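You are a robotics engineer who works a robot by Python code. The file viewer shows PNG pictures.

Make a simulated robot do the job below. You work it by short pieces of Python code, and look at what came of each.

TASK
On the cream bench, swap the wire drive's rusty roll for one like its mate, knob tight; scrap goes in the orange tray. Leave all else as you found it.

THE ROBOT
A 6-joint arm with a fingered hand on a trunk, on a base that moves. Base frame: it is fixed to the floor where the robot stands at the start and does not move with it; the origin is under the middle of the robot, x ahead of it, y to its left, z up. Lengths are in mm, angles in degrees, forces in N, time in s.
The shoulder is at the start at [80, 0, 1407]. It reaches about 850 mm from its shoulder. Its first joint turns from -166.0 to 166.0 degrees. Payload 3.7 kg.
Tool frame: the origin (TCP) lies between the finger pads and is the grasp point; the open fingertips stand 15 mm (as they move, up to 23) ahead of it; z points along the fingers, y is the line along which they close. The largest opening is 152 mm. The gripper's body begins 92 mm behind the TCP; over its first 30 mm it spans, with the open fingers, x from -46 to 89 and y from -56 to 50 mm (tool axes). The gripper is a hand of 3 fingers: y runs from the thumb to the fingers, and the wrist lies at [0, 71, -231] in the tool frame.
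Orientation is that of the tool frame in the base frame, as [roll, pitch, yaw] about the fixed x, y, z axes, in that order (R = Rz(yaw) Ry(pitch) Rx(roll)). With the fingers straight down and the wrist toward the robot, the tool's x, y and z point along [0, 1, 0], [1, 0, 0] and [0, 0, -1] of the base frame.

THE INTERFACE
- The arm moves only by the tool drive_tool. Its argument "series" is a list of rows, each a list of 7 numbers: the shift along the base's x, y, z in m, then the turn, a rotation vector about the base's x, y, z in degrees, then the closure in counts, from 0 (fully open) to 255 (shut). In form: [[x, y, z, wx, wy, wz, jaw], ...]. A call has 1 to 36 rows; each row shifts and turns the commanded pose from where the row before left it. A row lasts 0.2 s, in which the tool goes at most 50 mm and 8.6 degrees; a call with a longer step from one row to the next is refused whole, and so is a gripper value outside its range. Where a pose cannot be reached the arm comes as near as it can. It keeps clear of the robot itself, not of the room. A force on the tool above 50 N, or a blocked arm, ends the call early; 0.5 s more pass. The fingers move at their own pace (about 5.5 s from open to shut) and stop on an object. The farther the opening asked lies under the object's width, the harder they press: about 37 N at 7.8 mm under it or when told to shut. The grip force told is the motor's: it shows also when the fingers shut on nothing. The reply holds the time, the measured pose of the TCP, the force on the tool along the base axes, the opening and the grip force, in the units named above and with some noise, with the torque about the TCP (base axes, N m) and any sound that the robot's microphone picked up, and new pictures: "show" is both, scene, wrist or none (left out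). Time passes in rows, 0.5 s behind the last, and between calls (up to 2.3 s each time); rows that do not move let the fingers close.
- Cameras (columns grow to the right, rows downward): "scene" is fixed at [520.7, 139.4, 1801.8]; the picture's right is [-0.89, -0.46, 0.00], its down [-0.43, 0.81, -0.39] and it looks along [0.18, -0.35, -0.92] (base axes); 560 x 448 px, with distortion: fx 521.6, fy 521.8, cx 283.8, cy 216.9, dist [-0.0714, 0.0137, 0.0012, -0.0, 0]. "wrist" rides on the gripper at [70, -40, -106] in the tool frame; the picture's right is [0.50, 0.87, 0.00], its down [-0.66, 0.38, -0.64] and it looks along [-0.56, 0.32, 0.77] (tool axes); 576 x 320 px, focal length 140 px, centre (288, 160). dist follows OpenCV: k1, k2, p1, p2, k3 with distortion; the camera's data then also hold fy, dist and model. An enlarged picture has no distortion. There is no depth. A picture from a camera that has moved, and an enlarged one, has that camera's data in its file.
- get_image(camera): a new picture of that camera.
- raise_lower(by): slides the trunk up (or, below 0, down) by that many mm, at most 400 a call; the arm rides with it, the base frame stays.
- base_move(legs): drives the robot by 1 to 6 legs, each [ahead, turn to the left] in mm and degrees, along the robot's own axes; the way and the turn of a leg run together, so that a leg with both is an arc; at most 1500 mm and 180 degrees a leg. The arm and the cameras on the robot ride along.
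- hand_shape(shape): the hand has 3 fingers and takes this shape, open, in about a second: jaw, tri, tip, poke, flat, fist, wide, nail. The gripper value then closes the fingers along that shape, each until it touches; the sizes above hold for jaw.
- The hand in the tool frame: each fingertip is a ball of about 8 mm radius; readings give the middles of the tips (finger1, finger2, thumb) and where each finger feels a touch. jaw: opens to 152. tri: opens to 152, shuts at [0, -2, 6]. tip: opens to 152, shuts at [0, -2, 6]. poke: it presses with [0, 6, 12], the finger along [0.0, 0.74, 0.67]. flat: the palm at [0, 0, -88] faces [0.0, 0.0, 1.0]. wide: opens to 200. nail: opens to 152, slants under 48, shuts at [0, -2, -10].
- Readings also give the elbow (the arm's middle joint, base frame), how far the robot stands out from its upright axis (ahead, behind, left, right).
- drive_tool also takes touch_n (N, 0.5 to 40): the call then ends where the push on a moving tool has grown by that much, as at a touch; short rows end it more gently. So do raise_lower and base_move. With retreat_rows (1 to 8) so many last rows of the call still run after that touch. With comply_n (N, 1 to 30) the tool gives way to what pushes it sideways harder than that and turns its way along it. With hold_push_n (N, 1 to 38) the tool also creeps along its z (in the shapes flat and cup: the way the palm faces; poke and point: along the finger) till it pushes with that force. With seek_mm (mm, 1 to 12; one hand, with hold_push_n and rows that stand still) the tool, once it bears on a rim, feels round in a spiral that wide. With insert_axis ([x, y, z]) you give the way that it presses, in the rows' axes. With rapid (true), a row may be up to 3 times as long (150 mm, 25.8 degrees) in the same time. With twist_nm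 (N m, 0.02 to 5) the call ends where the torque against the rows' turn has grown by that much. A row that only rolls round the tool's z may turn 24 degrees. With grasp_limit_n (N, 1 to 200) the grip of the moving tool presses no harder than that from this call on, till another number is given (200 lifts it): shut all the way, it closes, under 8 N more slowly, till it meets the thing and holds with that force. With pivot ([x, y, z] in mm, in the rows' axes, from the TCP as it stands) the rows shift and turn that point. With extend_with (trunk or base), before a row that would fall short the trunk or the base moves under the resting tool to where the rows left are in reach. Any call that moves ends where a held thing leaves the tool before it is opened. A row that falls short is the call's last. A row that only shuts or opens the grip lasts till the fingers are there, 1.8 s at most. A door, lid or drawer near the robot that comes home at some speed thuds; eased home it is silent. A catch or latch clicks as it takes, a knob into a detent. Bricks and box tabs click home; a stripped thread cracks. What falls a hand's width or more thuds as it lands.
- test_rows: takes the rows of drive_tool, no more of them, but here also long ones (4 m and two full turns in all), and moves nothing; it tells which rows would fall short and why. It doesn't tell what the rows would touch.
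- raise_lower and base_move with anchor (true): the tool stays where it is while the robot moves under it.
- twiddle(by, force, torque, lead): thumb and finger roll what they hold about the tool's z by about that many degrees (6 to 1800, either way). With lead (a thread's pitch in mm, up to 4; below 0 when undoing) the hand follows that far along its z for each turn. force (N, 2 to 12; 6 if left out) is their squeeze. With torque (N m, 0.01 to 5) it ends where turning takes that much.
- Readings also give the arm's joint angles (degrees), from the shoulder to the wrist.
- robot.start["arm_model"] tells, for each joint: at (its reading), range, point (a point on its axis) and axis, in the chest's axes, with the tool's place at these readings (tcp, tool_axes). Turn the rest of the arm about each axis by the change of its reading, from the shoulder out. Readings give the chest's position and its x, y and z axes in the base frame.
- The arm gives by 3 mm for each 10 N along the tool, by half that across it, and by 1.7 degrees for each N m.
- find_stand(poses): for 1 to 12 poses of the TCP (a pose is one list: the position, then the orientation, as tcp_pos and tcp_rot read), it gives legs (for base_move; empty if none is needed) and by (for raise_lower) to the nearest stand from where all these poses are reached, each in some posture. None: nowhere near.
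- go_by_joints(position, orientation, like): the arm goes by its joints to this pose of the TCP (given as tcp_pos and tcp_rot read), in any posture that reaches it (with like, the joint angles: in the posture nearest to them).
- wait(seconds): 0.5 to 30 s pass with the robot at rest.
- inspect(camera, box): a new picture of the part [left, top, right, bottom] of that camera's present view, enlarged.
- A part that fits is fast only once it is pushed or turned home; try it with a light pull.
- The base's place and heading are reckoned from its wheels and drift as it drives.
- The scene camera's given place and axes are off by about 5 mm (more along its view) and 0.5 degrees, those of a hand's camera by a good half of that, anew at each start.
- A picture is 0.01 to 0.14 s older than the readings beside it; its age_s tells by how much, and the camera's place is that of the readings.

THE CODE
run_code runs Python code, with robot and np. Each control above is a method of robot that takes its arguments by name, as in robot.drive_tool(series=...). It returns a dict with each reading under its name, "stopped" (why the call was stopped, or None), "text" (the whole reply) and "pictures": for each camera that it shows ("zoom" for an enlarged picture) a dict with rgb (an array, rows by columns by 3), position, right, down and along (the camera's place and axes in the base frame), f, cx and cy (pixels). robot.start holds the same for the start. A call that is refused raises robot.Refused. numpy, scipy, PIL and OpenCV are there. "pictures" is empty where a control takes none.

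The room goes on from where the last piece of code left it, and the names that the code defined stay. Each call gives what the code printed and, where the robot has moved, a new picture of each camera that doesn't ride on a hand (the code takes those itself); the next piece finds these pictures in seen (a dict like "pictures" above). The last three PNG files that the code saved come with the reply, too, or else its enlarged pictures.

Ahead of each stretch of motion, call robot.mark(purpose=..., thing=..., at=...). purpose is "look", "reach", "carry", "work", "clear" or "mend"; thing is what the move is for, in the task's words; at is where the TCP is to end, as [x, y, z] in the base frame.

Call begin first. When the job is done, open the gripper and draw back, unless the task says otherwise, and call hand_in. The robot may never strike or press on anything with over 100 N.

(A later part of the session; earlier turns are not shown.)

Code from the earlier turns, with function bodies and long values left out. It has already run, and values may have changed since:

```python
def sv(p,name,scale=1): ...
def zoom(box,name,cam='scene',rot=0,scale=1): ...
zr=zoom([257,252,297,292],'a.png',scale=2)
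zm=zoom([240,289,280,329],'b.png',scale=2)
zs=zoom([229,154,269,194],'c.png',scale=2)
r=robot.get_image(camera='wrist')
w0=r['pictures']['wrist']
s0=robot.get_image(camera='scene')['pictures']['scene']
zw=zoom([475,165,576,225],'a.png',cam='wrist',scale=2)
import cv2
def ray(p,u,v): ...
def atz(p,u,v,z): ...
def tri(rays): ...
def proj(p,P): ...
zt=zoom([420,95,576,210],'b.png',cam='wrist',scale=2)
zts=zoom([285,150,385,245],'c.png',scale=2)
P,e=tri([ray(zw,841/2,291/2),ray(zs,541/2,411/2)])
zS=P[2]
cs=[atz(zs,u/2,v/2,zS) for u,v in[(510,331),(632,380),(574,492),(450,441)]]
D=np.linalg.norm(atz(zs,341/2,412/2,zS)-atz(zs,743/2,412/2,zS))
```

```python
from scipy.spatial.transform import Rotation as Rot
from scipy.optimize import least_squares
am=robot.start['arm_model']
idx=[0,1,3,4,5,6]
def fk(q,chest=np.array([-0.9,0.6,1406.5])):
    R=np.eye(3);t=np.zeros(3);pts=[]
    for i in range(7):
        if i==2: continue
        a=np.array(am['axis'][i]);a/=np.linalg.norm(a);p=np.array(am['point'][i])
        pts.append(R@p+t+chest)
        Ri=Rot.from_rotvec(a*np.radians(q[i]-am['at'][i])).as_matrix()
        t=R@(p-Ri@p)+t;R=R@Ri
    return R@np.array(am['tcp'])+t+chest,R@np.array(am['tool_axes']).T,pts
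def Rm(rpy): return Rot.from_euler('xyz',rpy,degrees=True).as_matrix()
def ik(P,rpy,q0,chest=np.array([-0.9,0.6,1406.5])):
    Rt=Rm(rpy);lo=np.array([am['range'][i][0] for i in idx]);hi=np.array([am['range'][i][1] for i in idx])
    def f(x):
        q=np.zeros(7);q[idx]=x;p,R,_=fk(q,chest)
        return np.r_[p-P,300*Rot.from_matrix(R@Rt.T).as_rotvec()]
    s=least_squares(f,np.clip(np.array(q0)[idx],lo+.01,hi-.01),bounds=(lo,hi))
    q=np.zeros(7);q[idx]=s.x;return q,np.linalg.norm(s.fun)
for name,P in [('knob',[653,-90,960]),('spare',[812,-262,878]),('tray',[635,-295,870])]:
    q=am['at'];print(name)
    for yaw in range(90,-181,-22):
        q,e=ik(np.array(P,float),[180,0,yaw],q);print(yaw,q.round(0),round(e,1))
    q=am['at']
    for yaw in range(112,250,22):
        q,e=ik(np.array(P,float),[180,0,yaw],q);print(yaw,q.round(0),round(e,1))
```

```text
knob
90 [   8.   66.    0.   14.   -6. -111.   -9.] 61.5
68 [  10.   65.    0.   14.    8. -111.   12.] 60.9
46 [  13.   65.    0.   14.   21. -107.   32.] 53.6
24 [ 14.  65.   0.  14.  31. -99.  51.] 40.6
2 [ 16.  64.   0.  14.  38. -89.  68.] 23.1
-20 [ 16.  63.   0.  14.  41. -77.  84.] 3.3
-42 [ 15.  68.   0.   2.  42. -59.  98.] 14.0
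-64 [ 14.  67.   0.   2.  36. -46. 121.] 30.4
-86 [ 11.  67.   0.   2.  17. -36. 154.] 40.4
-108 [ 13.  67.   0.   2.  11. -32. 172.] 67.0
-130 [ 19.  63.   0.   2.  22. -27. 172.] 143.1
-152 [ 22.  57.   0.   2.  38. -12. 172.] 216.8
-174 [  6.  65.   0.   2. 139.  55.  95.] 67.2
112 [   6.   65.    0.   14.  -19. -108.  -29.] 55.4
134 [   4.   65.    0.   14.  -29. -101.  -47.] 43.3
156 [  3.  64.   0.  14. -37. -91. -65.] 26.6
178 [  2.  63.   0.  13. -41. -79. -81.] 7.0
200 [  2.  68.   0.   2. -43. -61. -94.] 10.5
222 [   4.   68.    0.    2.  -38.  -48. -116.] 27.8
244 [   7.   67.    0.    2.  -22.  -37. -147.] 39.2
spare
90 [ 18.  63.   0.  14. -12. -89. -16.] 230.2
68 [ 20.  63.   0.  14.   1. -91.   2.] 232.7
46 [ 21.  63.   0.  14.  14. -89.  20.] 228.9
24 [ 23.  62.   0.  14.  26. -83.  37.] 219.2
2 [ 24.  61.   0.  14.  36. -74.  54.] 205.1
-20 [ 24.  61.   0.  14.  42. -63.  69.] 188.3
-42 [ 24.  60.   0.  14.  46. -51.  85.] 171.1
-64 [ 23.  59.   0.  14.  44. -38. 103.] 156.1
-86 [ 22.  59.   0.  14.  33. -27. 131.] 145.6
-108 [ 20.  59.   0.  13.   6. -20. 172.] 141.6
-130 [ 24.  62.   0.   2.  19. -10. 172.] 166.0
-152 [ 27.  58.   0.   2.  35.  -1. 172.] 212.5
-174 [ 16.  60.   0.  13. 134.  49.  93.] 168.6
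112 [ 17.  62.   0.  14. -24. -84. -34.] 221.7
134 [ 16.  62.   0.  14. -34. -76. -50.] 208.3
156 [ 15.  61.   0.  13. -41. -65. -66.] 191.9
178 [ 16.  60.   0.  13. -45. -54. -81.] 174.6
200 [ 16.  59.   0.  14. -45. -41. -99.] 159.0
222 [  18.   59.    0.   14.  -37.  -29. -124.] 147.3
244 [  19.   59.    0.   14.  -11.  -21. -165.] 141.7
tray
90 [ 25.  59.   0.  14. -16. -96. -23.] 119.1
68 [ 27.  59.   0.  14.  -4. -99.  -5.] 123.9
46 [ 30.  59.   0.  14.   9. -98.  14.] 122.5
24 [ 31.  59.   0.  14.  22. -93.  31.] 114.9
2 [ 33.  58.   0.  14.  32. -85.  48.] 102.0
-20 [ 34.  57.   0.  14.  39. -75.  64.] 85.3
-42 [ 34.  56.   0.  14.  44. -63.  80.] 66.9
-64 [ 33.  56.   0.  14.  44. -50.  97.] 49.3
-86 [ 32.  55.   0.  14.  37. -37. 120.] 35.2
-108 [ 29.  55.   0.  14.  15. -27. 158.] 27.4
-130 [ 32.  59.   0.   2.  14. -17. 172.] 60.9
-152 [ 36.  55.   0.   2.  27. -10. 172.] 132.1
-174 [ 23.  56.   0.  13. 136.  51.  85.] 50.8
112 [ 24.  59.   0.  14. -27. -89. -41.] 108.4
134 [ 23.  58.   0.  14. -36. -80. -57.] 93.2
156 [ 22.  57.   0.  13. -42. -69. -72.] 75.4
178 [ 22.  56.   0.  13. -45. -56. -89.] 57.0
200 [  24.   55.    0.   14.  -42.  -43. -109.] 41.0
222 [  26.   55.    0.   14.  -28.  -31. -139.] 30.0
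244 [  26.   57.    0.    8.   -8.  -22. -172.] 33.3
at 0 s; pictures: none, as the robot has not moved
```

```python
print('bench edge',atz(s0,807/2,368/2,853),atz(s0,600/2,895/2,853))
print('card',atz(s0,388/2,235/2,853),atz(s0,212/2,579/2,853))
for dx,dz in [(0,-250),(0,-330),(100,-200),(100,-270)]:
  ch=np.array([-0.9+dx,0.6,1406.5+dz]);print('-----',dx,dz)
  for name,P in [('knob',[653,-90,960]),('knobhi',[653,-90,1030]),('spare',[812,-262,878]),('tray',[635,-295,870])]:
    q=am['at'];out=[]
    print(name)
    for yaw in range(90,-100,-30):
        q,e=ik(np.array(P,float),[180,0,yaw],q,ch);print('  ',yaw,q[idx].round(0),round(e,1))
print(robot.find_stand(poses=[[653,-90,960,180,0,0],[812,-262,878,180,0,0],[635,-295,870,180,0,0],[653,-90,1030,180,0,0]]))
```

```text
bench edge [ 526.6  -397.33  853.  ] [488.95 141.29 853.  ]
card [ 989.85 -335.82  853.  ] [936.44  68.03 853.  ]
----- 0 -250
knob
   90 [   9.   89.    2.   -7. -115.  -11.] 94.7
   60 [  10.   89.    2.   15. -115.   26.] 83.4
   30 [  14.   92.    2.   32. -115.   56.] 26.7
   0 [  16.   92.    2.   40. -104.   81.] 5.5
   -30 [ 16.  93.   2.  39. -88. 105.] 33.9
   -60 [ 14.  93.   2.  28. -74. 133.] 58.6
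   -90 [ 10.  93.   2.   8. -65. 168.] 71.8
knobhi
   90 [   9.   94.    2.   -7. -115.  -13.] 129.1
   60 [  10.   95.    2.   17. -115.   29.] 116.4
   30 [  13.   97.    2.   33. -115.   61.] 53.3
   0 [  16.   98.    4.   41. -109.   86.] 0.0
   -30 [ 16.  99.   2.  39. -93. 109.] 27.4
   -60 [ 14. 100.   2.  27. -79. 137.] 51.5
   -90 [ 10. 101.   2.   7. -71. 169.] 64.2
spare
   90 [  18.   81.   14.  -13. -110.  -21.] 187.4
   60 [  21.   81.   14.    7. -112.   11.] 189.5
   30 [  23.   81.   14.   25. -104.   41.] 178.1
   0 [ 24.  80.  14.  36. -91.  66.] 156.1
   -30 [ 25.  80.  14.  40. -75.  90.] 128.8
   -60 [ 24.  79.  14.  35. -59. 117.] 103.3
   -90 [ 21.  79.  14.  18. -46. 151.] 86.5
tray
   90 [  25.   83.    5.  -18. -115.  -29.] 70.4
   60 [  28.   84.    2.    1. -115.    2.] 78.8
   30 [  31.   83.    7.   21. -115.   33.] 68.1
   0 [  33.   79.   14.   35. -108.   63.] 47.6
   -30 [ 34.  79.  14.  40. -92.  87.] 20.7
   -60 [ 34.  84.   2.  38. -71. 108.] 4.9
   -90 [ 31.  84.   2.  24. -56. 140.] 26.3
----- 0 -330
knob
   90 [   9.   95.    2.   -7. -115.  -13.] 133.9
   60 [  10.   96.    2.   17. -115.   29.] 121.0
   30 [  13.   98.    2.   33. -115.   61.] 57.2
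   0 [  16.   96.   11.   42. -113.   89.] 0.0
   -30 [ 16. 100.   2.  39. -93. 110.] 25.9
   -60 [ 14. 101.   2.  27. -80. 137.] 49.9
   -90 [ 10. 102.   2.   7. -72. 170.] 62.6
knobhi
   90 [   9.  100.    2.   -8. -115.  -15.] 166.4
   60 [   9.  101.    2.   18. -115.   33.] 152.1
   30 [  12.  104.    2.   35. -115.   66.] 84.0
   0 [  16.  104.    8.   43. -115.   92.] 14.0
   -30 [ 16. 107.   2.  39. -97. 114.] 11.9
   -60 [ 14. 108.   2.  27. -84. 140.] 35.3
   -90 [ 10. 109.   2.   7. -77. 170.] 47.4
spare
   90 [  18.   88.   13.  -14. -115.  -22.] 187.4
   60 [  21.   88.   11.    7. -115.   11.] 189.8
   30 [  23.   87.   14.   26. -110.   43.] 177.8
   0 [ 24.  86.  14.  37. -96.  70.] 155.1
   -30 [ 25.  86.  14.  40. -80.  94.] 127.3
   -60 [ 24.  86.  14.  33. -64. 121.] 101.3
   -90 [ 22.  86.  14.  16. -53. 154.] 84.4
tray
   90 [  26.   90.    2.  -19. -115.  -32.] 78.5
   60 [  28.   89.    2.    1. -115.    2.] 95.8
   30 [  31.   91.    2.   22. -115.   36.] 74.1
   0 [  33.   86.   14.   37. -114.   67.] 46.3
   -30 [ 34.  86.  14.  40. -98.  92.] 19.1
   -60 [ 34.  91.   2.  36. -77. 113.] 6.5
   -90 [ 31.  92.   2.  22. -63. 144.] 27.8
----- 100 -200
knob
   90 [  11.   82.    2.   -8. -115.  -14.] 113.8
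   60 [  12.   82.    2.   14. -115.   24.] 107.7
   30 [  15.   85.    2.   30. -115.   55.] 73.6
   0 [  19.   87.    2.   39. -110.   78.] 80.8
   -30 [ 19.  87.   2.  39. -94. 103.] 109.0
   -60 [ 17.  88.   2.  30. -79. 130.] 134.7
   -90 [ 13.  88.   2.   9. -69. 166.] 149.5
knobhi
   90 [  11.   87.    2.   -9. -115.  -16.] 153.2
   60 [  11.   88.    2.   15. -115.   28.] 145.5
   30 [  14.   91.    2.   32. -115.   60.] 98.8
   0 [  19.   94.    2.   41. -115.   84.] 79.5
   -30 [  19.   95.    2.   40. -100.  108.] 107.3
   -60 [ 17.  96.   2.  29. -86. 135.] 132.2
   -90 [ 13.  97.   2.   9. -77. 167.] 146.2
spare
   90 [  20.   77.   14.  -15. -114.  -23.] 117.3
   60 [  23.   77.   13.    5. -115.    8.] 120.7
   30 [  26.   77.   14.   23. -109.   38.] 110.8
   0 [ 28.  76.  14.  35. -97.  64.] 89.8
   -30 [ 28.  75.  14.  40. -81.  88.] 62.6
   -60 [ 27.  75.  14.  36. -65. 114.] 35.9
   -90 [ 25.  75.  14.  20. -51. 147.] 17.1
tray
   90 [  29.   79.    2.  -20. -115.  -32.] 7.1
   60 [  33.   78.    2.   -2. -115.   -3.] 30.4
   30 [  36.   79.    2.   17. -115.   27.] 13.0
   0 [  39.   79.    2.   32. -107.   53.] 7.5
   -30 [ 40.  78.   2.  39. -93.  77.] 33.1
   -60 [ 40.  78.   2.  39. -77. 102.] 61.5
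   -90 [ 38.  78.   2.  28. -61. 133.] 85.4
----- 100 -270
knob
   90 [  11.   87.    2.   -9. -115.  -16.] 153.2
   60 [  11.   88.    2.   15. -115.   28.] 145.5
   30 [  14.   91.    2.   32. -115.   60.] 98.8
   0 [  19.   94.    2.   41. -115.   84.] 79.5
   -30 [  19.   95.    2.   40. -100.  108.] 107.3
   -60 [ 17.  96.   2.  29. -86. 135.] 132.2
   -90 [ 13.  97.   2.   9. -77. 167.] 146.2
knobhi
   90 [  12.   93.    2.  -10. -115.  -19.] 188.5
   60 [  10.   94.    2.   17. -115.   32.] 179.1
   30 [  13.   98.    2.   34. -115.   66.] 121.7
   0 [  17.  101.    2.   42. -115.   90.] 75.8
   -30 [  19.  103.    2.   40. -105.  112.] 98.0
   -60 [ 17. 104.   2.  28. -91. 138.] 121.9
   -90 [ 13. 105.   2.   8. -83. 168.] 135.2
spare
   90 [  21.   85.    8.  -15. -115.  -24.] 113.9
   60 [  23.   86.    5.    5. -115.    8.] 118.4
   30 [  26.   83.   13.   24. -115.   40.] 106.3
   0 [  28.   82.   14.   36. -102.   68.] 84.8
   -30 [ 28.  82.  14.  40. -87.  92.] 57.2
   -60 [ 27.  81.  14.  35. -70. 118.] 30.1
   -90 [ 25.  81.  14.  19. -58. 150.] 11.2
tray
   90 [  30.   84.    2.  -22. -115.  -36.] 40.0
   60 [  33.   83.    2.   -2. -115.   -3.] 69.6
   30 [  35.   84.    2.   18. -115.   30.] 49.3
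   0 [  39.   86.    2.   33. -113.   58.] 14.1
   -30 [ 40.  85.   2.  40. -99.  82.] 40.0
   -60 [ 40.  85.   2.  38. -83. 107.] 68.5
   -90 [ 38.  86.   2.  26. -68. 137.] 92.1
{'stopped': None, 'text': 'legs: [[0.0, -60.3], [604.7, 0.0], [0.0, 60.3]]\nby: -100.0', 'legs': [[0.0, -60.3], [604.7, 0.0], [0.0, 60.3]], 'by': -100.0, 'pictures': {}}
at 0 s; pictures: scene
```

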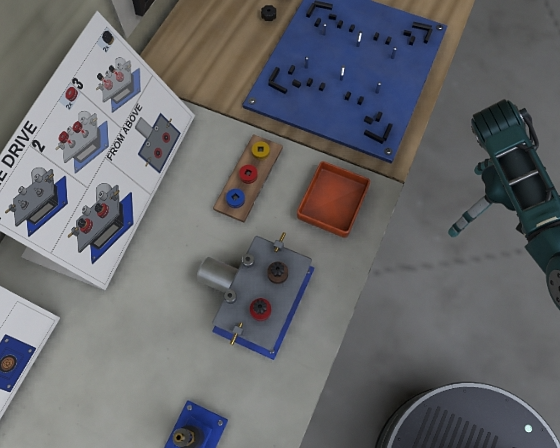

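```python
for z in (100,200,300,400):
    pts=np.array([atz(s0,u/2,v/2,z)[:2] for u,v in[(772,893),(830,810),(940,765),(1050,805),(1115,885)]])
    s=least_squares(lambda x:np.linalg.norm(pts-x[:2],axis=1)-x[2],[0,0,270]);print(z,s.x)
lo=np.array([am['range'][i][0] for i in idx]);hi=np.array([am['range'][i][1] for i in idx])
for bx,by,dz in [(170,-130,-50),(170,-130,-120),(170,-130,-190),(200,0,-150),(190,-190,-100)]:
  ch=np.array([bx,by,1406.5+dz]);print('-----',bx,by,dz)
  for name,P in [('knob',[653,-90,945]),('knobhi',[653,-90,1030]),('spare',[812,-262,878]),('sparehi',[812,-262,990]),('tray',[635,-295,865])]:
    s=name+': '
    for yaw in (20,0,-20,-40,-60,-80):
        q,e=ik(np.array(P,float),[180,0,yaw],[10,45,0,70,35,-90,90],ch);s+=f'\n    {yaw} {q[idx].round(0)} {e:.0f}'
    print(s)
```

```text
100 [-51.95 -13.98 284.91]
200 [-18.3   -4.97 268.17]
300 [ 15.35   4.05 251.42]
400 [ 49.    13.06 234.68]
----- 170 -130 -50
knob: 
    20 [   1.   25.   89.   44. -115.   92.] 62
    0 [   4.   23.  100.   46. -115.  110.] 14
    -20 [   4.   20.  107.   41. -108.  126.] 0
    -40 [   2.   17.  112.   31. -100.  141.] 0
    -60 [ -1.  14. 116.  18. -94. 158.] 0
    -80 [ -3.  13. 117.   6. -90. 172.] 18
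knobhi: 
    20 [   1.   28.   97.   50. -115.  103.] 112
    0 [   3.   27.  105.   50. -115.  120.] 64
    -20 [   4.   26.  113.   44. -115.  136.] 24
    -40 [   2.   26.  120.   34. -114.  151.] 0
    -60 [  -1.   24.  123.   20. -110.  164.] 0
    -80 [  -3.   23.  125.    5. -108.  172.] 27
spare: 
    20 [ 19.  62.  14.  30. -96.  49.] 47
    0 [ 20.  61.  14.  37. -87.  64.] 32
    -20 [ 20.  60.  14.  41. -76.  79.] 14
    -40 [ 20.  54.  28.  40. -70. 100.] 0
    -60 [ 18.  45.  46.  32. -66. 125.] 0
    -80 [ 16.  41.  54.  19. -59. 149.] 0
sparehi: 
    20 [  19.   72.   14.   32. -107.   55.] 21
    0 [ 20.  71.  14.  38. -98.  71.] 4
    -20 [ 20.  59.  42.  40. -98.  96.] 0
    -40 [ 20.  52.  56.  37. -92. 117.] 0
    -60 [ 18.  47.  66.  29. -85. 136.] 0
    -80 [ 16.  44.  72.  17. -80. 156.] 0
tray: 
    20 [  29.   43.   40.   28. -115.   47.] 46
    0 [  31.   28.   71.   38. -115.   72.] 22
    -20 [  33.   23.   83.   42. -110.   91.] 0
    -40 [  33.   19.   89.   40. -100.  107.] 0
    -60 [ 32.  15.  95.  35. -89. 124.] 0
    -80 [ 29.  12. 100.  24. -80. 143.] 0
----- 170 -130 -120
knob: 
    20 [   1.   27.   96.   49. -115.  101.] 104
    0 [   3.   26.  105.   49. -115.  118.] 56
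    -20 [   4.   25.  113.   44. -115.  134.] 15
    -40 [   2.   24.  119.   33. -112.  149.] 0
    -60 [  -1.   22.  122.   19. -107.  163.] 0
    -80 [  -3.   21.  124.    5. -105.  172.] 26
knobhi: 
    20 [   2.   33.  101.   59. -115.  114.] 147
    0 [   4.   33.  108.   57. -115.  129.] 100
    -20 [   5.   32.  114.   49. -115.  142.] 64
    -40 [   3.   32.  120.   37. -115.  156.] 41
    -60 [  -0.   31.  125.   22. -115.  167.] 29
    -80 [  -5.   31.  127.    2. -115.  172.] 40
spare: 
    20 [  19.   68.   14.   31. -103.   52.] 29
    0 [ 20.  67.  14.  37. -94.  68.] 13
    -20 [ 20.  59.  31.  40. -90.  90.] 0
    -40 [ 20.  50.  50.  37. -85. 112.] 0
    -60 [ 18.  45.  61.  29. -78. 133.] 0
    -80 [ 16.  42.  67.  17. -73. 154.] 0
sparehi: 
    20 [  19.   78.   14.   33. -114.   59.] 12
    0 [  20.   71.   30.   40. -111.   81.] 0
    -20 [  20.   62.   50.   42. -107.  104.] 0
    -40 [  20.   56.   63.   38. -100.  123.] 0
    -60 [ 18.  52.  72.  29. -94. 141.] 0
    -80 [ 16.  50.  77.  17. -90. 159.] 0
tray: 
    20 [  30.   67.    2.   26. -110.   40.] 75
    0 [  29.   31.   75.   41. -115.   80.] 70
    -20 [  32.   26.   91.   45. -115.  100.] 24
    -40 [  33.   23.  100.   43. -110.  117.] 0
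    -60 [  32.   19.  105.   35. -101.  132.] 0
    -80 [ 29.  16. 110.  24. -93. 149.] 0
----- 170 -130 -190
knob: 
    20 [   2.   32.  101.   57. -115.  111.] 140
    0 [   4.   31.  108.   55. -115.  127.] 93
    -20 [   4.   31.  114.   48. -115.  141.] 56
    -40 [   3.   30.  120.   36. -115.  154.] 32
    -60 [  -1.   30.  125.   21. -115.  167.] 19
    -80 [  -5.   30.  127.    2. -115.  172.] 34
knobhi: 
    20 [   7.   40.  107.   76. -115.  131.] 170
    0 [   7.   41.  109.   68. -115.  140.] 127
    -20 [   7.   40.  114.   57. -115.  151.] 97
    -40 [   5.   39.  118.   43. -115.  161.] 80
    -60 [   1.   38.  122.   26. -115.  170.] 74
    -80 [  -6.   37.  124.    0. -115.  172.] 79
spare: 
    20 [  19.   74.   14.   32. -110.   56.] 16
    0 [  20.   74.   14.   38. -101.   73.] 0
    -20 [  20.   59.   46.   41. -102.  100.] 0
    -40 [ 20.  53.  60.  37. -95. 120.] 0
    -60 [ 18.  49.  69.  29. -89. 138.] 0
    -80 [ 16.  46.  75.  17. -84. 157.] 0
sparehi: 
    20 [  19.   88.    5.   34. -115.   60.] 11
    0 [  20.   78.   27.   42. -115.   85.] 4
    -20 [  20.   68.   52.   44. -113.  110.] 0
    -40 [  20.   63.   64.   39. -107.  129.] 0
    -60 [  18.   59.   73.   29. -101.  146.] 0
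    -80 [ 16.  57.  79.  17. -98. 162.] 0
tray: 
    20 [  29.   74.    2.   27. -115.   45.] 94
    0 [  28.   34.   79.   45. -115.   89.] 114
    -20 [  31.   29.   96.   48. -115.  108.] 65
    -40 [  33.   27.  105.   46. -115.  125.] 20
    -60 [  32.   26.  112.   38. -111.  141.] 0
    -80 [  29.   23.  117.   25. -106.  155.] 0
----- 200 0 -150
knob: 
    20 [  16.   23.   99.   48. -115.   89.] 177
    0 [  20.   23.  106.   53. -115.  108.] 126
    -20 [  23.   24.  112.   52. -115.  123.] 79
    -40 [  24.   24.  119.   46. -115.  139.] 40
    -60 [  22.   24.  125.   35. -115.  153.] 14
    -80 [  19.   24.  129.   20. -115.  166.] 1
knobhi: 
    20 [  20.   30.  108.   69. -115.  110.] 218
    0 [  24.   32.  111.   68. -115.  124.] 165
    -20 [  26.   32.  115.   63. -115.  136.] 120
    -40 [  26.   32.  120.   54. -115.  148.] 88
    -60 [  24.   31.  125.   41. -115.  159.] 68
    -80 [  20.   30.  129.   23. -115.  169.] 60
spare: 
    20 [  31.   71.   14.   26. -110.   43.] 43
    0 [  32.   71.   14.   34. -102.   60.] 29
    -20 [ 33.  70.  14.  39. -92.  76.] 12
    -40 [ 33.  62.  33.  40. -89.  98.] 0
    -60 [ 32.  53.  51.  35. -84. 120.] 0
    -80 [ 31.  48.  60.  25. -78. 141.] 0
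sparehi: 
    20 [  31.   85.    4.   27. -115.   46.] 33
    0 [  32.   81.   14.   36. -112.   66.] 17
    -20 [  33.   78.   21.   40. -105.   85.] 0
    -40 [  33.   66.   47.   41. -103.  110.] 0
    -60 [ 32.  60.  60.  35. -98. 130.] 0
    -80 [ 31.  57.  69.  25. -93. 148.] 0
tray: 
    20 [  44.   72.    2.   18. -115.   28.] 44
    0 [  46.   72.    2.   28. -109.   45.] 54
    -20 [  46.   44.   60.   41. -115.   81.] 55
    -40 [  48.   34.   84.   45. -115.  104.] 13
    -60 [  48.   31.   93.   42. -108.  121.] 0
    -80 [  47.   27.   99.   33. -100.  137.] 0
----- 190 -190 -100
knob: 
    20 [  -7.   24.  101.   48. -115.  107.] 74
    0 [  -5.   23.  109.   47. -115.  124.] 28
    -20 [  -5.   22.  116.   39. -113.  139.] 0
    -40 [  -8.   19.  121.   27. -107.  153.] 0
    -60 [ -11.   18.  124.   12. -103.  168.] 0
    -80 [ -10.   17.  125.    2. -101.  172.] 59
knobhi: 
    20 [  -6.   29.  107.   57. -115.  118.] 119
    0 [  -4.   29.  113.   52. -115.  133.] 76
    -20 [  -5.   29.  119.   43. -115.  147.] 45
    -40 [  -7.   28.  125.   30. -115.  160.] 26
    -60 [ -11.   28.  128.   14. -115.  172.] 18
    -80 [ -16.   28.  129.   -7. -115.  172.] 58
spare: 
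    20 [  14.   65.   14.   33. -101.   56.] 7
    0 [  15.   54.   37.   39. -101.   80.] 0
    -20 [ 15.  47.  53.  40. -94. 100.] 0
    -40 [ 14.  41.  64.  35. -86. 120.] 0
    -60 [ 13.  37.  72.  26. -79. 139.] 0
    -80 [ 10.  35.  77.  13. -74. 160.] 0
sparehi: 
    20 [  14.   72.   21.   36. -115.   66.] 13
    0 [  15.   58.   52.   44. -115.   93.] 6
    -20 [  15.   52.   67.   43. -109.  113.] 0
    -40 [  14.   48.   76.   36. -101.  130.] 0
    -60 [ 13.  45.  83.  26. -95. 147.] 0
    -80 [ 10.  43.  87.  13. -92. 165.] 0
tray: 
    20 [  20.   25.   76.   36. -115.   67.] 101
    0 [  23.   19.   93.   43. -115.   88.] 57
    -20 [  26.   17.  102.   45. -115.  106.] 9
    -40 [  27.   14.  108.   41. -107.  121.] 0
    -60 [ 25.  11. 113.  32. -97. 137.] 0
    -80 [ 22.   8. 117.  20. -90. 155.] 0
at 0 s; pictures: none, as the robot has not moved
```

```python
def yr(P,ch):
    ok=[]
    for yaw in range(100,-111,-10):
        q,e=ik(np.array(P,float),[180,0,yaw],[10,35,0,70,30,-90,np.clip(80-yaw,-100,160)],ch)
        if e<0.5 and q[3]>20: ok.append(yaw)
    return (max(ok),min(ok),len(ok)) if ok else None
for bx,by in [(195,-150),(195,-220),(195,-290)]:
  for dz in (30,0,-40):
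    ch=np.array([bx,by,1406.5+dz])
    print(bx,by,dz,{n:yr(P,ch) for n,P in [('knob',[653,-90,960]),('knobhi',[653,-90,1030]),('spare',[812,-262,876]),('tray',[635,-295,868]),('trayhi',[635,-295,960])]})
```

```text
195 -150 30 {'knob': (10, -70, 9), 'knobhi': (-10, -70, 7), 'spare': (-50, -90, 5), 'tray': (10, -100, 12), 'trayhi': (-20, -100, 9)}
195 -150 0 {'knob': (0, -70, 8), 'knobhi': (-20, -70, 6), 'spare': (-40, -90, 6), 'tray': (0, -100, 11), 'trayhi': (-30, -100, 8)}
195 -150 -40 {'knob': (-10, -70, 7), 'knobhi': (-40, -60, 3), 'spare': (-20, -90, 8), 'tray': (-20, -100, 9), 'trayhi': (-40, -100, 7)}
195 -220 30 {'knob': (20, -60, 9), 'knobhi': (0, -60, 7), 'spare': (-40, -80, 5), 'tray': (10, -90, 11), 'trayhi': (-20, -90, 8)}
195 -220 0 {'knob': (10, -60, 8), 'knobhi': (-10, -60, 6), 'spare': (-20, -80, 7), 'tray': (0, -90, 10), 'trayhi': (-20, -90, 8)}
195 -220 -40 {'knob': (0, -60, 7), 'knobhi': (-20, -50, 4), 'spare': (-10, -80, 8), 'tray': (-10, -90, 9), 'trayhi': (-40, -90, 6)}
195 -290 30 {'knob': (30, -50, 9), 'knobhi': (10, -50, 7), 'spare': (-30, -80, 6), 'tray': (20, -80, 11), 'trayhi': (-10, -80, 8)}
195 -290 0 {'knob': (20, -50, 8), 'knobhi': (10, -50, 7), 'spare': (-10, -80, 8), 'tray': (10, -80, 10), 'trayhi': (-10, -80, 8)}
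195 -290 -40 {'knob': (10, -50, 7), 'knobhi': (-10, -50, 5), 'spare': (0, -80, 9), 'tray': (0, -80, 9), 'trayhi': (-30, -80, 6)}
at 0 s; pictures: none, as the robot has not moved
```

```python
print('blue stand foot',atz(w0,53,183,0),atz(w0,25,172,0),atz(w0,25,160,0))
print('wood bench legs',atz(w0,320,77,0),atz(w0,313,90,0),atz(w0,266,175,0))
def ikw(P,yaw,base,q0,dz=0):
    h=base[2];Rz=Rot.from_euler('z',-h,degrees=True).as_matrix()
    Pl=Rz@(np.array(P,float)-[base[0],base[1],0])
    return ik(Pl,[180,0,yaw-h],q0,np.array([-3.8,0.4,1406.5+dz]))
B=(208,-172,-44)
for n,P in [('knob',[653,-90,960]),('knobhi',[653,-90,1040]),('spare',[812,-262,876]),('tray',[635,-295,868]),('trayhi',[635,-295,960]),('park',[738,-250,868])]:
    print(n)
    for yaw in (-10,-25,-40,-55):
        q,e=ikw(P,yaw,B,[-40,35,0,70,30,-90,120]);print('   ',yaw,q[idx].round(0),round(e,1))
```

```text
blue stand foot [-1337.19 -2663.51     0.  ] [-1513.01 -2566.23     0.  ] [-1424.91 -2328.48     0.  ]
wood bench legs [ 589.48 -364.01    0.  ] [ 596.57 -448.44    0.  ] [  661.59 -1362.94     0.  ]
knob
    -10 [ -54.   18.  102.   38. -101.  123.] 0.0
    -25 [-55.  15. 105.  31. -94. 136.] 0.0
    -40 [-57.  13. 108.  23. -88. 149.] 0.0
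    -55 [-60.  12. 110.  12. -84. 164.] 0.0
knobhi
    -10 [ -54.   24.  111.   41. -113.  134.] 0.0
    -25 [ -55.   22.  114.   33. -107.  145.] 0.0
    -40 [ -57.   21.  118.   23. -103.  156.] 0.0
    -55 [ -60.   19.  120.   12. -100.  167.] 0.0
spare
    -10 [-33.  55.  14.  42. -73.  74.] 13.7
    -25 [-33.  55.  14.  44. -64.  86.] 0.7
    -40 [-34.  43.  38.  38. -65. 108.] 0.0
    -55 [-35.  38.  48.  31. -59. 126.] 0.0
tray
    -10 [ -23.   15.   85.   41. -105.   88.] 0.0
    -25 [-23.  12.  90.  40. -97. 100.] 0.0
    -40 [-23.   9.  94.  37. -88. 113.] 0.0
    -55 [-25.   6.  98.  32. -80. 126.] 0.0
trayhi
    -10 [ -24.   17.  100.   45. -115.  101.] 17.6
    -25 [ -23.   15.  105.   43. -111.  113.] 0.0
    -40 [ -23.   13.  109.   39. -103.  125.] 0.0
    -55 [-25.  10. 113.  32. -96. 137.] 0.0
park
    -10 [-32.  32.  57.  40. -91.  88.] 0.0
    -25 [-33.  28.  65.  39. -83. 102.] 0.0
    -40 [-33.  24.  71.  35. -76. 117.] 0.0
    -55 [-35.  22.  75.  29. -68. 132.] 0.0
at 0 s; pictures: none, as the robot has not moved
```

```python
robot.mark(purpose='reach',thing="knob of the wire drive's rusty roll",at=[197,-705,922])
r=robot.base_move(legs=[[50,-44],[222,0]]);print(r['text'])
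```

```text
clock: 4.2
tcp_pos: [210.1, -699.5, 920.7]
tcp_rot: [-179.8, 0.0, 47.3]
wrist_force: [-0.1, 0.0, -0.3]
ft_torque: [0.0, -0.02, 0.01]
width: 151.9
grip_force: 0.1
shape: jaw
fingertips: [[73.0, 42.0, 5.9], [-73.1, 41.9, 6.1], [-0.2, -83.7, 7.1]]
joint angles: [47.6, 45.2, 0.0, 44.2, -31.6, -115.1, -54.7]
elbow: [262.6, -487.2, 1192.5]
trunk travel left (down, up): [-767.0, 73.0]
robot x, y, heading: [202.0, -164.2, -42.6]
stands out: [500.0, 268.0, 304.0, 475.0]
chest position: [206.8, -165.9, 1406.6]
chest axes: [[0.7353, -0.6777, -0.0018], [0.6777, 0.7353, 0.0002], [0.0012, -0.0014, 1.0]]
at 4 s; pictures: scene
```

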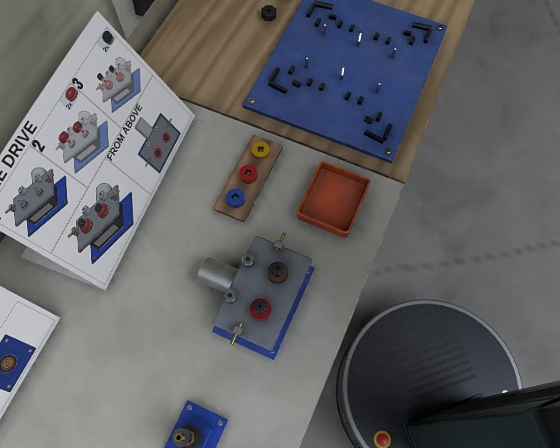

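```python
last=r
CH=np.array(r['chest position']);CA=np.array(r['chest axes']).T
def fkW(q):
    p,R,pts=fk(q,np.zeros(3));return CA@p+CH,CA@R
def ikW(P,yaw,q0):
    Rt=CA.T@Rm([180,0,yaw]);rpy=Rot.from_matrix(Rt).as_euler('xyz',degrees=True)
    return ik(CA.T@(np.array(P,float)-CH),rpy,q0,np.zeros(3))
def cnt(w): return float(np.clip(255*(1-w/152),0,255))
def rows_from(poses,jaws):
    rows=[]
    for (p0,R0),(p1,R1),j in zip(poses[:-1],poses[1:],jaws):
        rows.append([*map(float,(p1-p0)/1000),*map(float,Rot.from_matrix(R1@R0.T).as_rotvec(degrees=True)),float(j)])
    return rows
q0=np.array(r['joint angles']);T=np.array([653,-92,1025.]);q1,e=ikW(T,-38,[-55,20,0,110,25,-100,150]);print(q1,e)
N=34;poses=[]
pa,Ra=fkW(q0);off=np.array(r['tcp_pos'])-pa;print('off',off)
for i in range(N+1):
    t=i/N;s=0.55*t+0.45*(3*t*t-2*t**3)
    q=q0+(q1-q0)*s
    q[1]+=7*np.sin(np.pi*s); q[5]+=3*np.sin(np.pi*s)
    p,R=fkW(q);poses.append((p+off*(1-s),R))
poses[0]=(np.array(r['tcp_pos']),Rm(r['tcp_rot']))
rows=rows_from(poses,[cnt(60)]*N)
for (p,R),w in zip(poses[1:],rows):print(p.round(0),R[:,2],round(np.linalg.norm(w[:3])*1000),round(np.linalg.norm(w[3:6]),1))
print(robot.test_rows(series=rows)['text'])
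```

```text
[ -54.51   18.66    0.    116.67   24.95 -101.49  152.36] 6.456160059228355e-13
off [-0.63  0.41 -1.3 ]
[ 225. -712.  924.] [-0.01 -0.06 -1.  ] 20 3.4
[ 242. -725.  928.] [-0.02 -0.12 -0.99] 22 3.7
[ 263. -739.  933.] [-0.02 -0.18 -0.98] 25 4.1
[ 285. -752.  940.] [-0.03 -0.25 -0.97] 27 4.4
[ 310. -764.  948.] [-0.02 -0.33 -0.95] 29 4.6
[ 338. -774.  957.] [-0.02 -0.4  -0.92] 31 4.8
[ 367. -782.  967.] [-0.01 -0.47 -0.89] 32 5.0
[ 399. -788.  979.] [-0.   -0.53 -0.85] 34 5.1
[ 431. -790.  990.] [ 0.01 -0.59 -0.81] 35 5.2
[ 465. -789. 1003.] [ 0.02 -0.64 -0.77] 36 5.3
[ 498. -783. 1015.] [ 0.04 -0.68 -0.73] 36 5.3
[ 532. -773. 1026.] [ 0.05 -0.72 -0.69] 37 5.3
[ 564. -759. 1036.] [ 0.07 -0.75 -0.66] 37 5.3
[ 595. -741. 1046.] [ 0.08 -0.77 -0.64] 37 5.2
[ 624. -719. 1053.] [ 0.09 -0.78 -0.62] 38 5.2
[ 651. -692. 1059.] [ 0.1  -0.78 -0.61] 38 5.1
[ 676. -663. 1063.] [ 0.11 -0.78 -0.62] 38 5.1
[ 697. -631. 1065.] [ 0.12 -0.77 -0.63] 39 5.0
[ 716. -596. 1065.] [ 0.14 -0.75 -0.65] 40 5.0
[ 731. -558. 1063.] [ 0.15 -0.72 -0.67] 40 4.9
[ 743. -520. 1061.] [ 0.16 -0.69 -0.71] 41 4.9
[ 751. -480. 1057.] [ 0.16 -0.65 -0.74] 41 4.8
[ 756. -439. 1053.] [ 0.17 -0.6  -0.78] 41 4.7
[ 757. -399. 1048.] [ 0.17 -0.55 -0.82] 41 4.7
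[ 755. -359. 1043.] [ 0.17 -0.49 -0.85] 40 4.6
[ 750. -320. 1039.] [ 0.17 -0.43 -0.89] 39 4.5
[ 743. -282. 1035.] [ 0.15 -0.37 -0.92] 38 4.3
[ 733. -247. 1031.] [ 0.14 -0.31 -0.94] 37 4.2
[ 721. -214. 1029.] [ 0.12 -0.25 -0.96] 35 4.0
[ 708. -184. 1027.] [ 0.1  -0.19 -0.98] 33 3.8
[ 694. -156. 1025.] [ 0.08 -0.13 -0.99] 31 3.5
[ 680. -132. 1025.] [ 0.05 -0.08 -1.  ] 28 3.3
[ 666. -110. 1025.] [ 0.02 -0.04 -1.  ] 26 3.0
[ 653.  -92. 1025.] [-0.  0. -1.] 23 2.7
every row is in reach
fingertips at the last pose, as now bent (base frame): [[684.0, -169.0, 1021.0], [569.0, -80.0, 1021.0], [704.0, -25.0, 1020.0]]
at 4 s; pictures: scene
```

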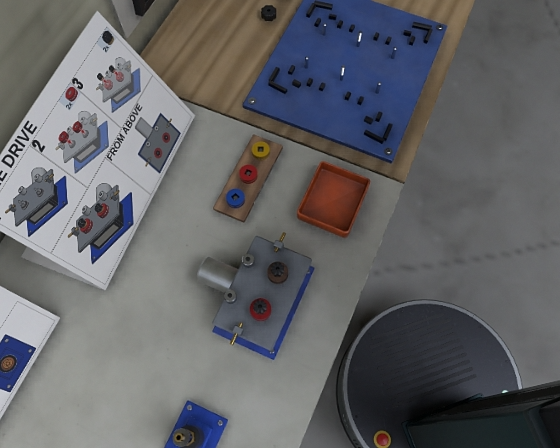

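```python
def ik_soft(P,Rt,q0):
    lo2=lo.copy();lo2[4]=-113;lo2[2]=20
    def f(x):
        q=np.zeros(7);q[idx]=x;p,R=fkW(q)
        return np.r_[(p-P),20*Rot.from_matrix(R@Rt.T).as_rotvec()]
    s=least_squares(f,np.clip(np.array(q0)[idx],lo2+.01,hi-.01),bounds=(lo2,hi));q=np.zeros(7);q[idx]=s.x;return q
A=np.array(last['tcp_pos']);C1=np.array([400,-660,945.]);C2=np.array([620,-420,1035.])
N=26;poses=[(A,Rm(last['tcp_rot']))];q=q0
for i in range(1,N+1):
    t=i/N;s=0.45*t+0.55*(3*t*t-2*t**3)
    P=(1-s)**3*A+3*(1-s)**2*s*C1+3*(1-s)*s*s*C2+s**3*T
    yaw=47.3+(-38-47.3)*(1-(1-s)**2.2)
    q=ik_soft(P,Rm([180,0,yaw]),q);p,R=fkW(q);poses.append((p,R));print(p.round(0),R[:,2],q[idx].round(0))
rows=rows_from(poses,[cnt(60)]*N)
print(max(np.linalg.norm(w[:3]) for w in rows),max(np.linalg.norm(w[3:6]) for w in rows))
print(robot.test_rows(series=rows)['text'])
```

```text
[ 221. -697.  922.] [-0.    0.07 -1.  ] [  47.   53.   27.  -28. -113.  -47.]
[ 235. -693.  924.] [-0.01  0.09 -1.  ] [  46.   56.   20.  -25. -113.  -40.]
[ 251. -689.  926.] [ 0.08  0.12 -0.99] [  46.   56.   20.  -23. -113.  -46.]
[ 270. -682.  929.] [ 0.2   0.17 -0.97] [  46.   57.   20.  -19. -113.  -52.]
[ 291. -674.  932.] [ 0.33  0.22 -0.92] [  47.   57.   20.  -14. -113.  -59.]
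[ 313. -663.  936.] [ 0.48  0.26 -0.84] [  48.   56.   20.   -8. -113.  -66.]
[ 337. -649.  941.] [ 0.64  0.29 -0.72] [  50.   54.   20.    1. -113.  -72.]
[ 362. -633.  946.] [ 0.8   0.28 -0.53] [  53.   51.   20.   12. -113.  -77.]
[ 388. -613.  952.] [ 0.93  0.22 -0.3 ] [  55.   47.   20.   25. -113.  -80.]
[ 415. -591.  959.] [ 0.99  0.12 -0.04] [  56.   41.   20.   39. -113.  -83.]
[ 441. -565.  966.] [ 0.98 -0.01  0.21] [  56.   33.   20.   54. -113.  -84.]
[ 467. -537.  973.] [ 0.9  -0.15  0.42] [  52.   26.   20.   70. -113.  -84.]
[ 491. -504.  985.] [ 0.24 -0.4  -0.89] [  20.    2.  126.   42. -113.   79.]
[ 515. -472.  992.] [ 0.25 -0.3  -0.92] [  16.    3.  127.   46. -113.   90.]
[ 537. -438.  999.] [ 0.25 -0.2  -0.95] [  11.    4.  127.   49. -113.   99.]
[ 557. -403. 1005.] [ 0.23 -0.12 -0.97] [   5.    6.  127.   50. -113.  108.]
[ 576. -367. 1010.] [ 0.19 -0.05 -0.98] [  -2.    7.  127.   50. -113.  116.]
[ 592. -330. 1015.] [ 0.14 -0.01 -0.99] [ -10.    9.  126.   48. -113.  123.]
[ 607. -294. 1019.] [ 0.08  0.01 -1.  ] [ -17.   11.  125.   46. -113.  129.]
[ 619. -258. 1022.] [ 0.03  0.01 -1.  ] [ -25.   14.  123.   42. -113.  134.]
[ 629. -224. 1024.] [-0.  0. -1.] [ -32.   15.  122.   38. -112.  139.]
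[ 637. -192. 1025.] [-0.  0. -1.] [ -38.   16.  122.   35. -109.  143.]
[ 643. -162. 1026.] [-0.  0. -1.] [ -43.   16.  121.   32. -107.  146.]
[ 648. -135. 1026.] [-0.  0. -1.] [ -48.   17.  119.   29. -105.  148.]
[ 651. -111. 1025.] [-0.  0. -1.] [ -51.   18.  118.   27. -103.  151.]
[ 653.  -92. 1025.] [-0.  0. -1.] [ -55.   19.  117.   25. -101.  152.]
0.04274475416241799 99.26736644261858
every row is in reach
fingertips at the last pose, as now bent (base frame): [[684.0, -169.0, 1021.0], [569.0, -79.0, 1021.0], [704.0, -25.0, 1020.0]]
at 4 s; pictures: scene
```

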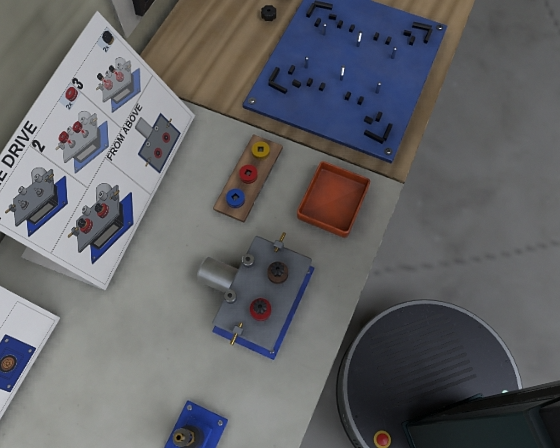

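```python
def qpath(c,s):
    c=c.reshape(3,6);q=q0+(q1-q0)*s
    q=q.copy();q[idx]+=c[0]*np.sin(np.pi*s)+c[1]*np.sin(2*np.pi*s)+c[2]*np.sin(3*np.pi*s);return q
S=np.linspace(0,1,15)
def cost(c):
    Q=[qpath(c,s) for s in S];F=[fkW(q) for q in Q];res=[]
    for i in range(1,len(S)):
        res+=list(F[i][0]-F[i-1][0])+list(2.0*(Q[i]-Q[i-1]))+list(3*Rot.from_matrix(F[i][1]@F[i-1][1].T).as_rotvec(degrees=True))
        res+=[30*max(0,-113-Q[i][5]),30*max(0,25-Q[i][3]),3*max(0,np.interp(F[i][0][0],[220,470],[920,990])-F[i][0][2])]
        res+=list(40*F[i][1][:2,2])
    return np.array(res)
sol=least_squares(cost,np.zeros(18),max_nfev=25)
N=28;poses=[(A,Rm(last['tcp_rot']))]
for i in range(1,N+1):
    t=i/N;s=0.45*t+0.55*(3*t*t-2*t**3);q=qpath(sol.x,s);p,R=fkW(q);poses.append((p,R));print(p.round(0),R[:,2],q[idx].round(0))
rows=rows_from(poses,[cnt(60)]*N)
print(max(np.linalg.norm(w[:3]) for w in rows),max(np.linalg.norm(w[3:6]) for w in rows))
print(robot.test_rows(series=rows)['text'])
```

```text
[ 214. -705.  919.] [ 0.01 -0.06 -1.  ] [  48.   43.   49.  -30. -115.  -53.]
[ 218. -710.  917.] [ 0.02 -0.14 -0.99] [  47.   40.   55.  -29. -114.  -51.]
[ 224. -714.  916.] [ 0.03 -0.23 -0.97] [  47.   36.   62.  -27. -114.  -48.]
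[ 231. -715.  917.] [ 0.04 -0.32 -0.95] [  47.   32.   70.  -25. -113.  -45.]
[ 240. -712.  921.] [ 0.05 -0.41 -0.91] [  46.   27.   79.  -23. -113.  -41.]
[ 252. -704.  926.] [ 0.06 -0.5  -0.87] [  45.   22.   87.  -20. -113.  -36.]
[ 268. -690.  932.] [ 0.07 -0.57 -0.82] [  44.   17.   96.  -17. -112.  -31.]
[ 287. -670.  938.] [ 0.08 -0.64 -0.77] [  42.   11.  104.  -14. -112.  -24.]
[ 308. -643.  945.] [ 0.09 -0.69 -0.72] [  39.    5.  112.  -11. -112.  -16.]
[ 331. -613.  951.] [ 0.1  -0.72 -0.69] [  35.   -0.  119.   -8. -112.   -7.]
[ 353. -578.  957.] [ 0.11 -0.74 -0.67] [  30.   -5.  125.   -5. -112.    4.]
[ 375. -543.  963.] [ 0.12 -0.74 -0.66] [  24.  -10.  131.   -1. -113.   15.]
[ 396. -508.  969.] [ 0.13 -0.73 -0.67] [  17.  -13.  136.    2. -113.   28.]
[ 416. -473.  974.] [ 0.14 -0.7  -0.7 ] [   9.  -16.  139.    6. -113.   41.]
[ 437. -441.  979.] [ 0.15 -0.67 -0.73] [   2.  -16.  142.    9. -113.   54.]
[ 458. -409.  983.] [ 0.16 -0.62 -0.77] [  -6.  -16.  144.   12. -113.   67.]
[ 480. -377.  987.] [ 0.17 -0.57 -0.81] [ -14.  -15.  144.   15. -113.   79.]
[ 503. -345.  991.] [ 0.18 -0.5  -0.84] [ -21.  -12.  144.   18. -112.   91.]
[ 526. -313.  995.] [ 0.19 -0.44 -0.88] [ -27.   -9.  143.   20. -111.  101.]
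[ 548. -281.  998.] [ 0.19 -0.37 -0.91] [ -33.   -5.  141.   21. -110.  111.]
[ 568. -250. 1002.] [ 0.17 -0.3  -0.94] [ -37.   -2.  139.   22. -109.  119.]
[ 587. -220. 1005.] [ 0.16 -0.24 -0.96] [ -41.    2.  135.   23. -108.  126.]
[ 603. -193. 1008.] [ 0.13 -0.18 -0.97] [ -45.    6.  132.   24. -107.  132.]
[ 617. -168. 1012.] [ 0.1  -0.13 -0.99] [ -47.    9.  128.   24. -106.  138.]
[ 629. -145. 1015.] [ 0.07 -0.09 -0.99] [ -50.   12.  125.   25. -104.  142.]
[ 639. -125. 1018.] [ 0.05 -0.06 -1.  ] [ -52.   14.  122.   25. -103.  146.]
[ 647. -107. 1022.] [ 0.02 -0.02 -1.  ] [ -53.   17.  119.   25. -102.  150.]
[ 653.  -92. 1025.] [-0.  0. -1.] [ -55.   19.  117.   25. -101.  152.]
0.04211105684862933 6.290788427002593
every row is in reach
fingertips at the last pose, as now bent (base frame): [[684.0, -169.0, 1021.0], [569.0, -80.0, 1021.0], [704.0, -25.0, 1020.0]]
at 4 s; pictures: scene
```

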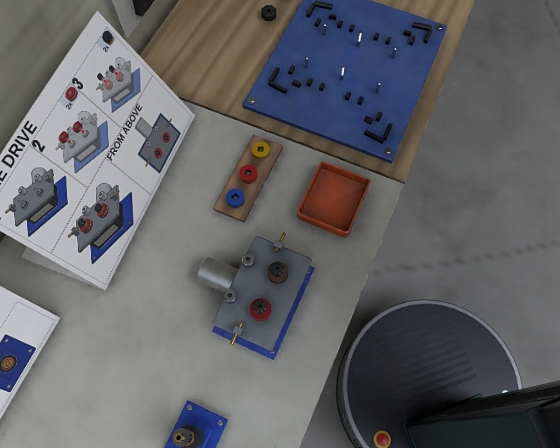

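```python
N=28;poses=[(A,Rm(last['tcp_rot']))]
for i in range(1,N+1):
    t=i/N;s=0.45*t+0.55*(3*t*t-2*t**3);q=qpath(0.7*sol.x,s);poses.append(fkW(q))
rows=rows_from(poses,[cnt(60)]*N)
tr=robot.test_rows(series=rows)['text'];print(tr)
assert tr.startswith('every row')
robot.mark(purpose='reach',thing="knob of the wire drive's rusty roll",at=[653,-92,1025])
r=robot.hand_shape(shape='tip');print(r['fingertips'])
last=r=robot.drive_tool(series=rows,show='wrist');print(r['text'])
w1=r['pictures']['wrist'];sv(w1,'a.png',2)
```

```text
every row is in reach
fingertips at the last pose, as now bent (base frame): [[684.0, -170.0, 1021.0], [569.0, -80.0, 1021.0], [704.0, -25.0, 1020.0]]
[[73.0, 42.0, 5.9], [-73.1, 41.9, 6.1], [-0.2, -83.7, 7.1]]
clock: 11.1
tcp_pos: [652.4, -90.9, 1026.8]
tcp_rot: [179.5, -0.2, -37.8]
wrist_force: [0.0, -0.2, -0.5]
ft_torque: [0.03, 0.02, 0.01]
width: 60.5
grip_force: 0.1
shape: tip
fingertips: [[32.7, 18.8, 6.1], [-32.8, 19.0, 5.7], [0.0, -39.4, 6.0]]
joint angles: [-54.5, 19.1, 0.0, 116.4, 24.9, -102.0, 152.3]
elbow: [408.2, -187.0, 1095.2]
joints allow a turn about the tool's z of: [20.0, -30.0]
trunk travel left (down, up): [-767.0, 73.0]
robot x, y, heading: [202.0, -164.2, -42.6]
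stands out: [371.0, 268.0, 435.0, 304.0]
chest position: [205.2, -163.7, 1406.6]
chest axes: [[0.7352, -0.6778, 0.0001], [0.6778, 0.7352, -0.0003], [0.0001, 0.0002, 1.0]]
at 11 s; pictures: scene, a.png
```

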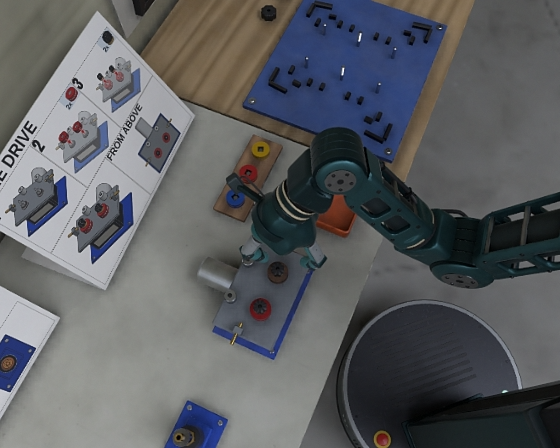

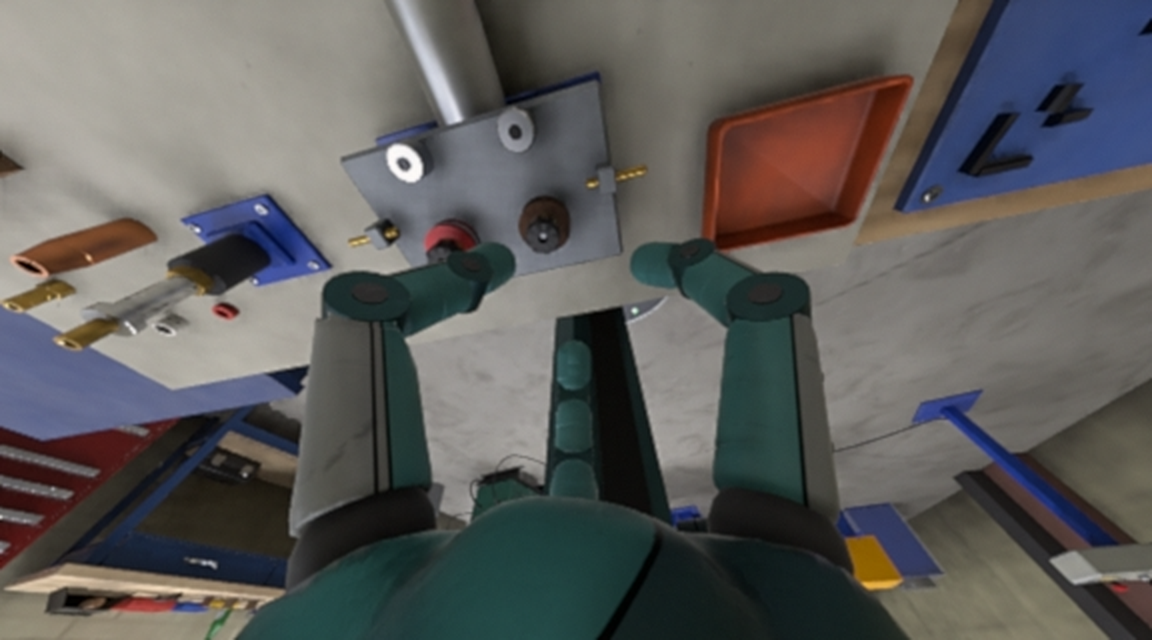

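```python
k1=zoom([224,85,320,139],'a.png',cam='wrist',scale=2)
k1b=zoom([160,25,340,145],'b.png',cam='wrist',scale=2)
h1=zoom([225,225,335,315],'c.png',scale=2)
def info(z):print({k:(v if k!='rgb' else v.shape) for k,v in z.items()})
info(k1)
```

```text
{'position': array([ 733.1, -100.8, 1134.2]), 'right': array([-0.14, -0.99,  0.01]), 'down': array([-0.76,  0.11,  0.64]), 'along': array([-0.64,  0.08, -0.76]), 'f': 831.0, 'cx': 382.8, 'cy': 444.4, 'age_s': 0.034, 'rgb': (320, 576, 3)}
at 11 s; pictures: a.png, b.png, c.png
```

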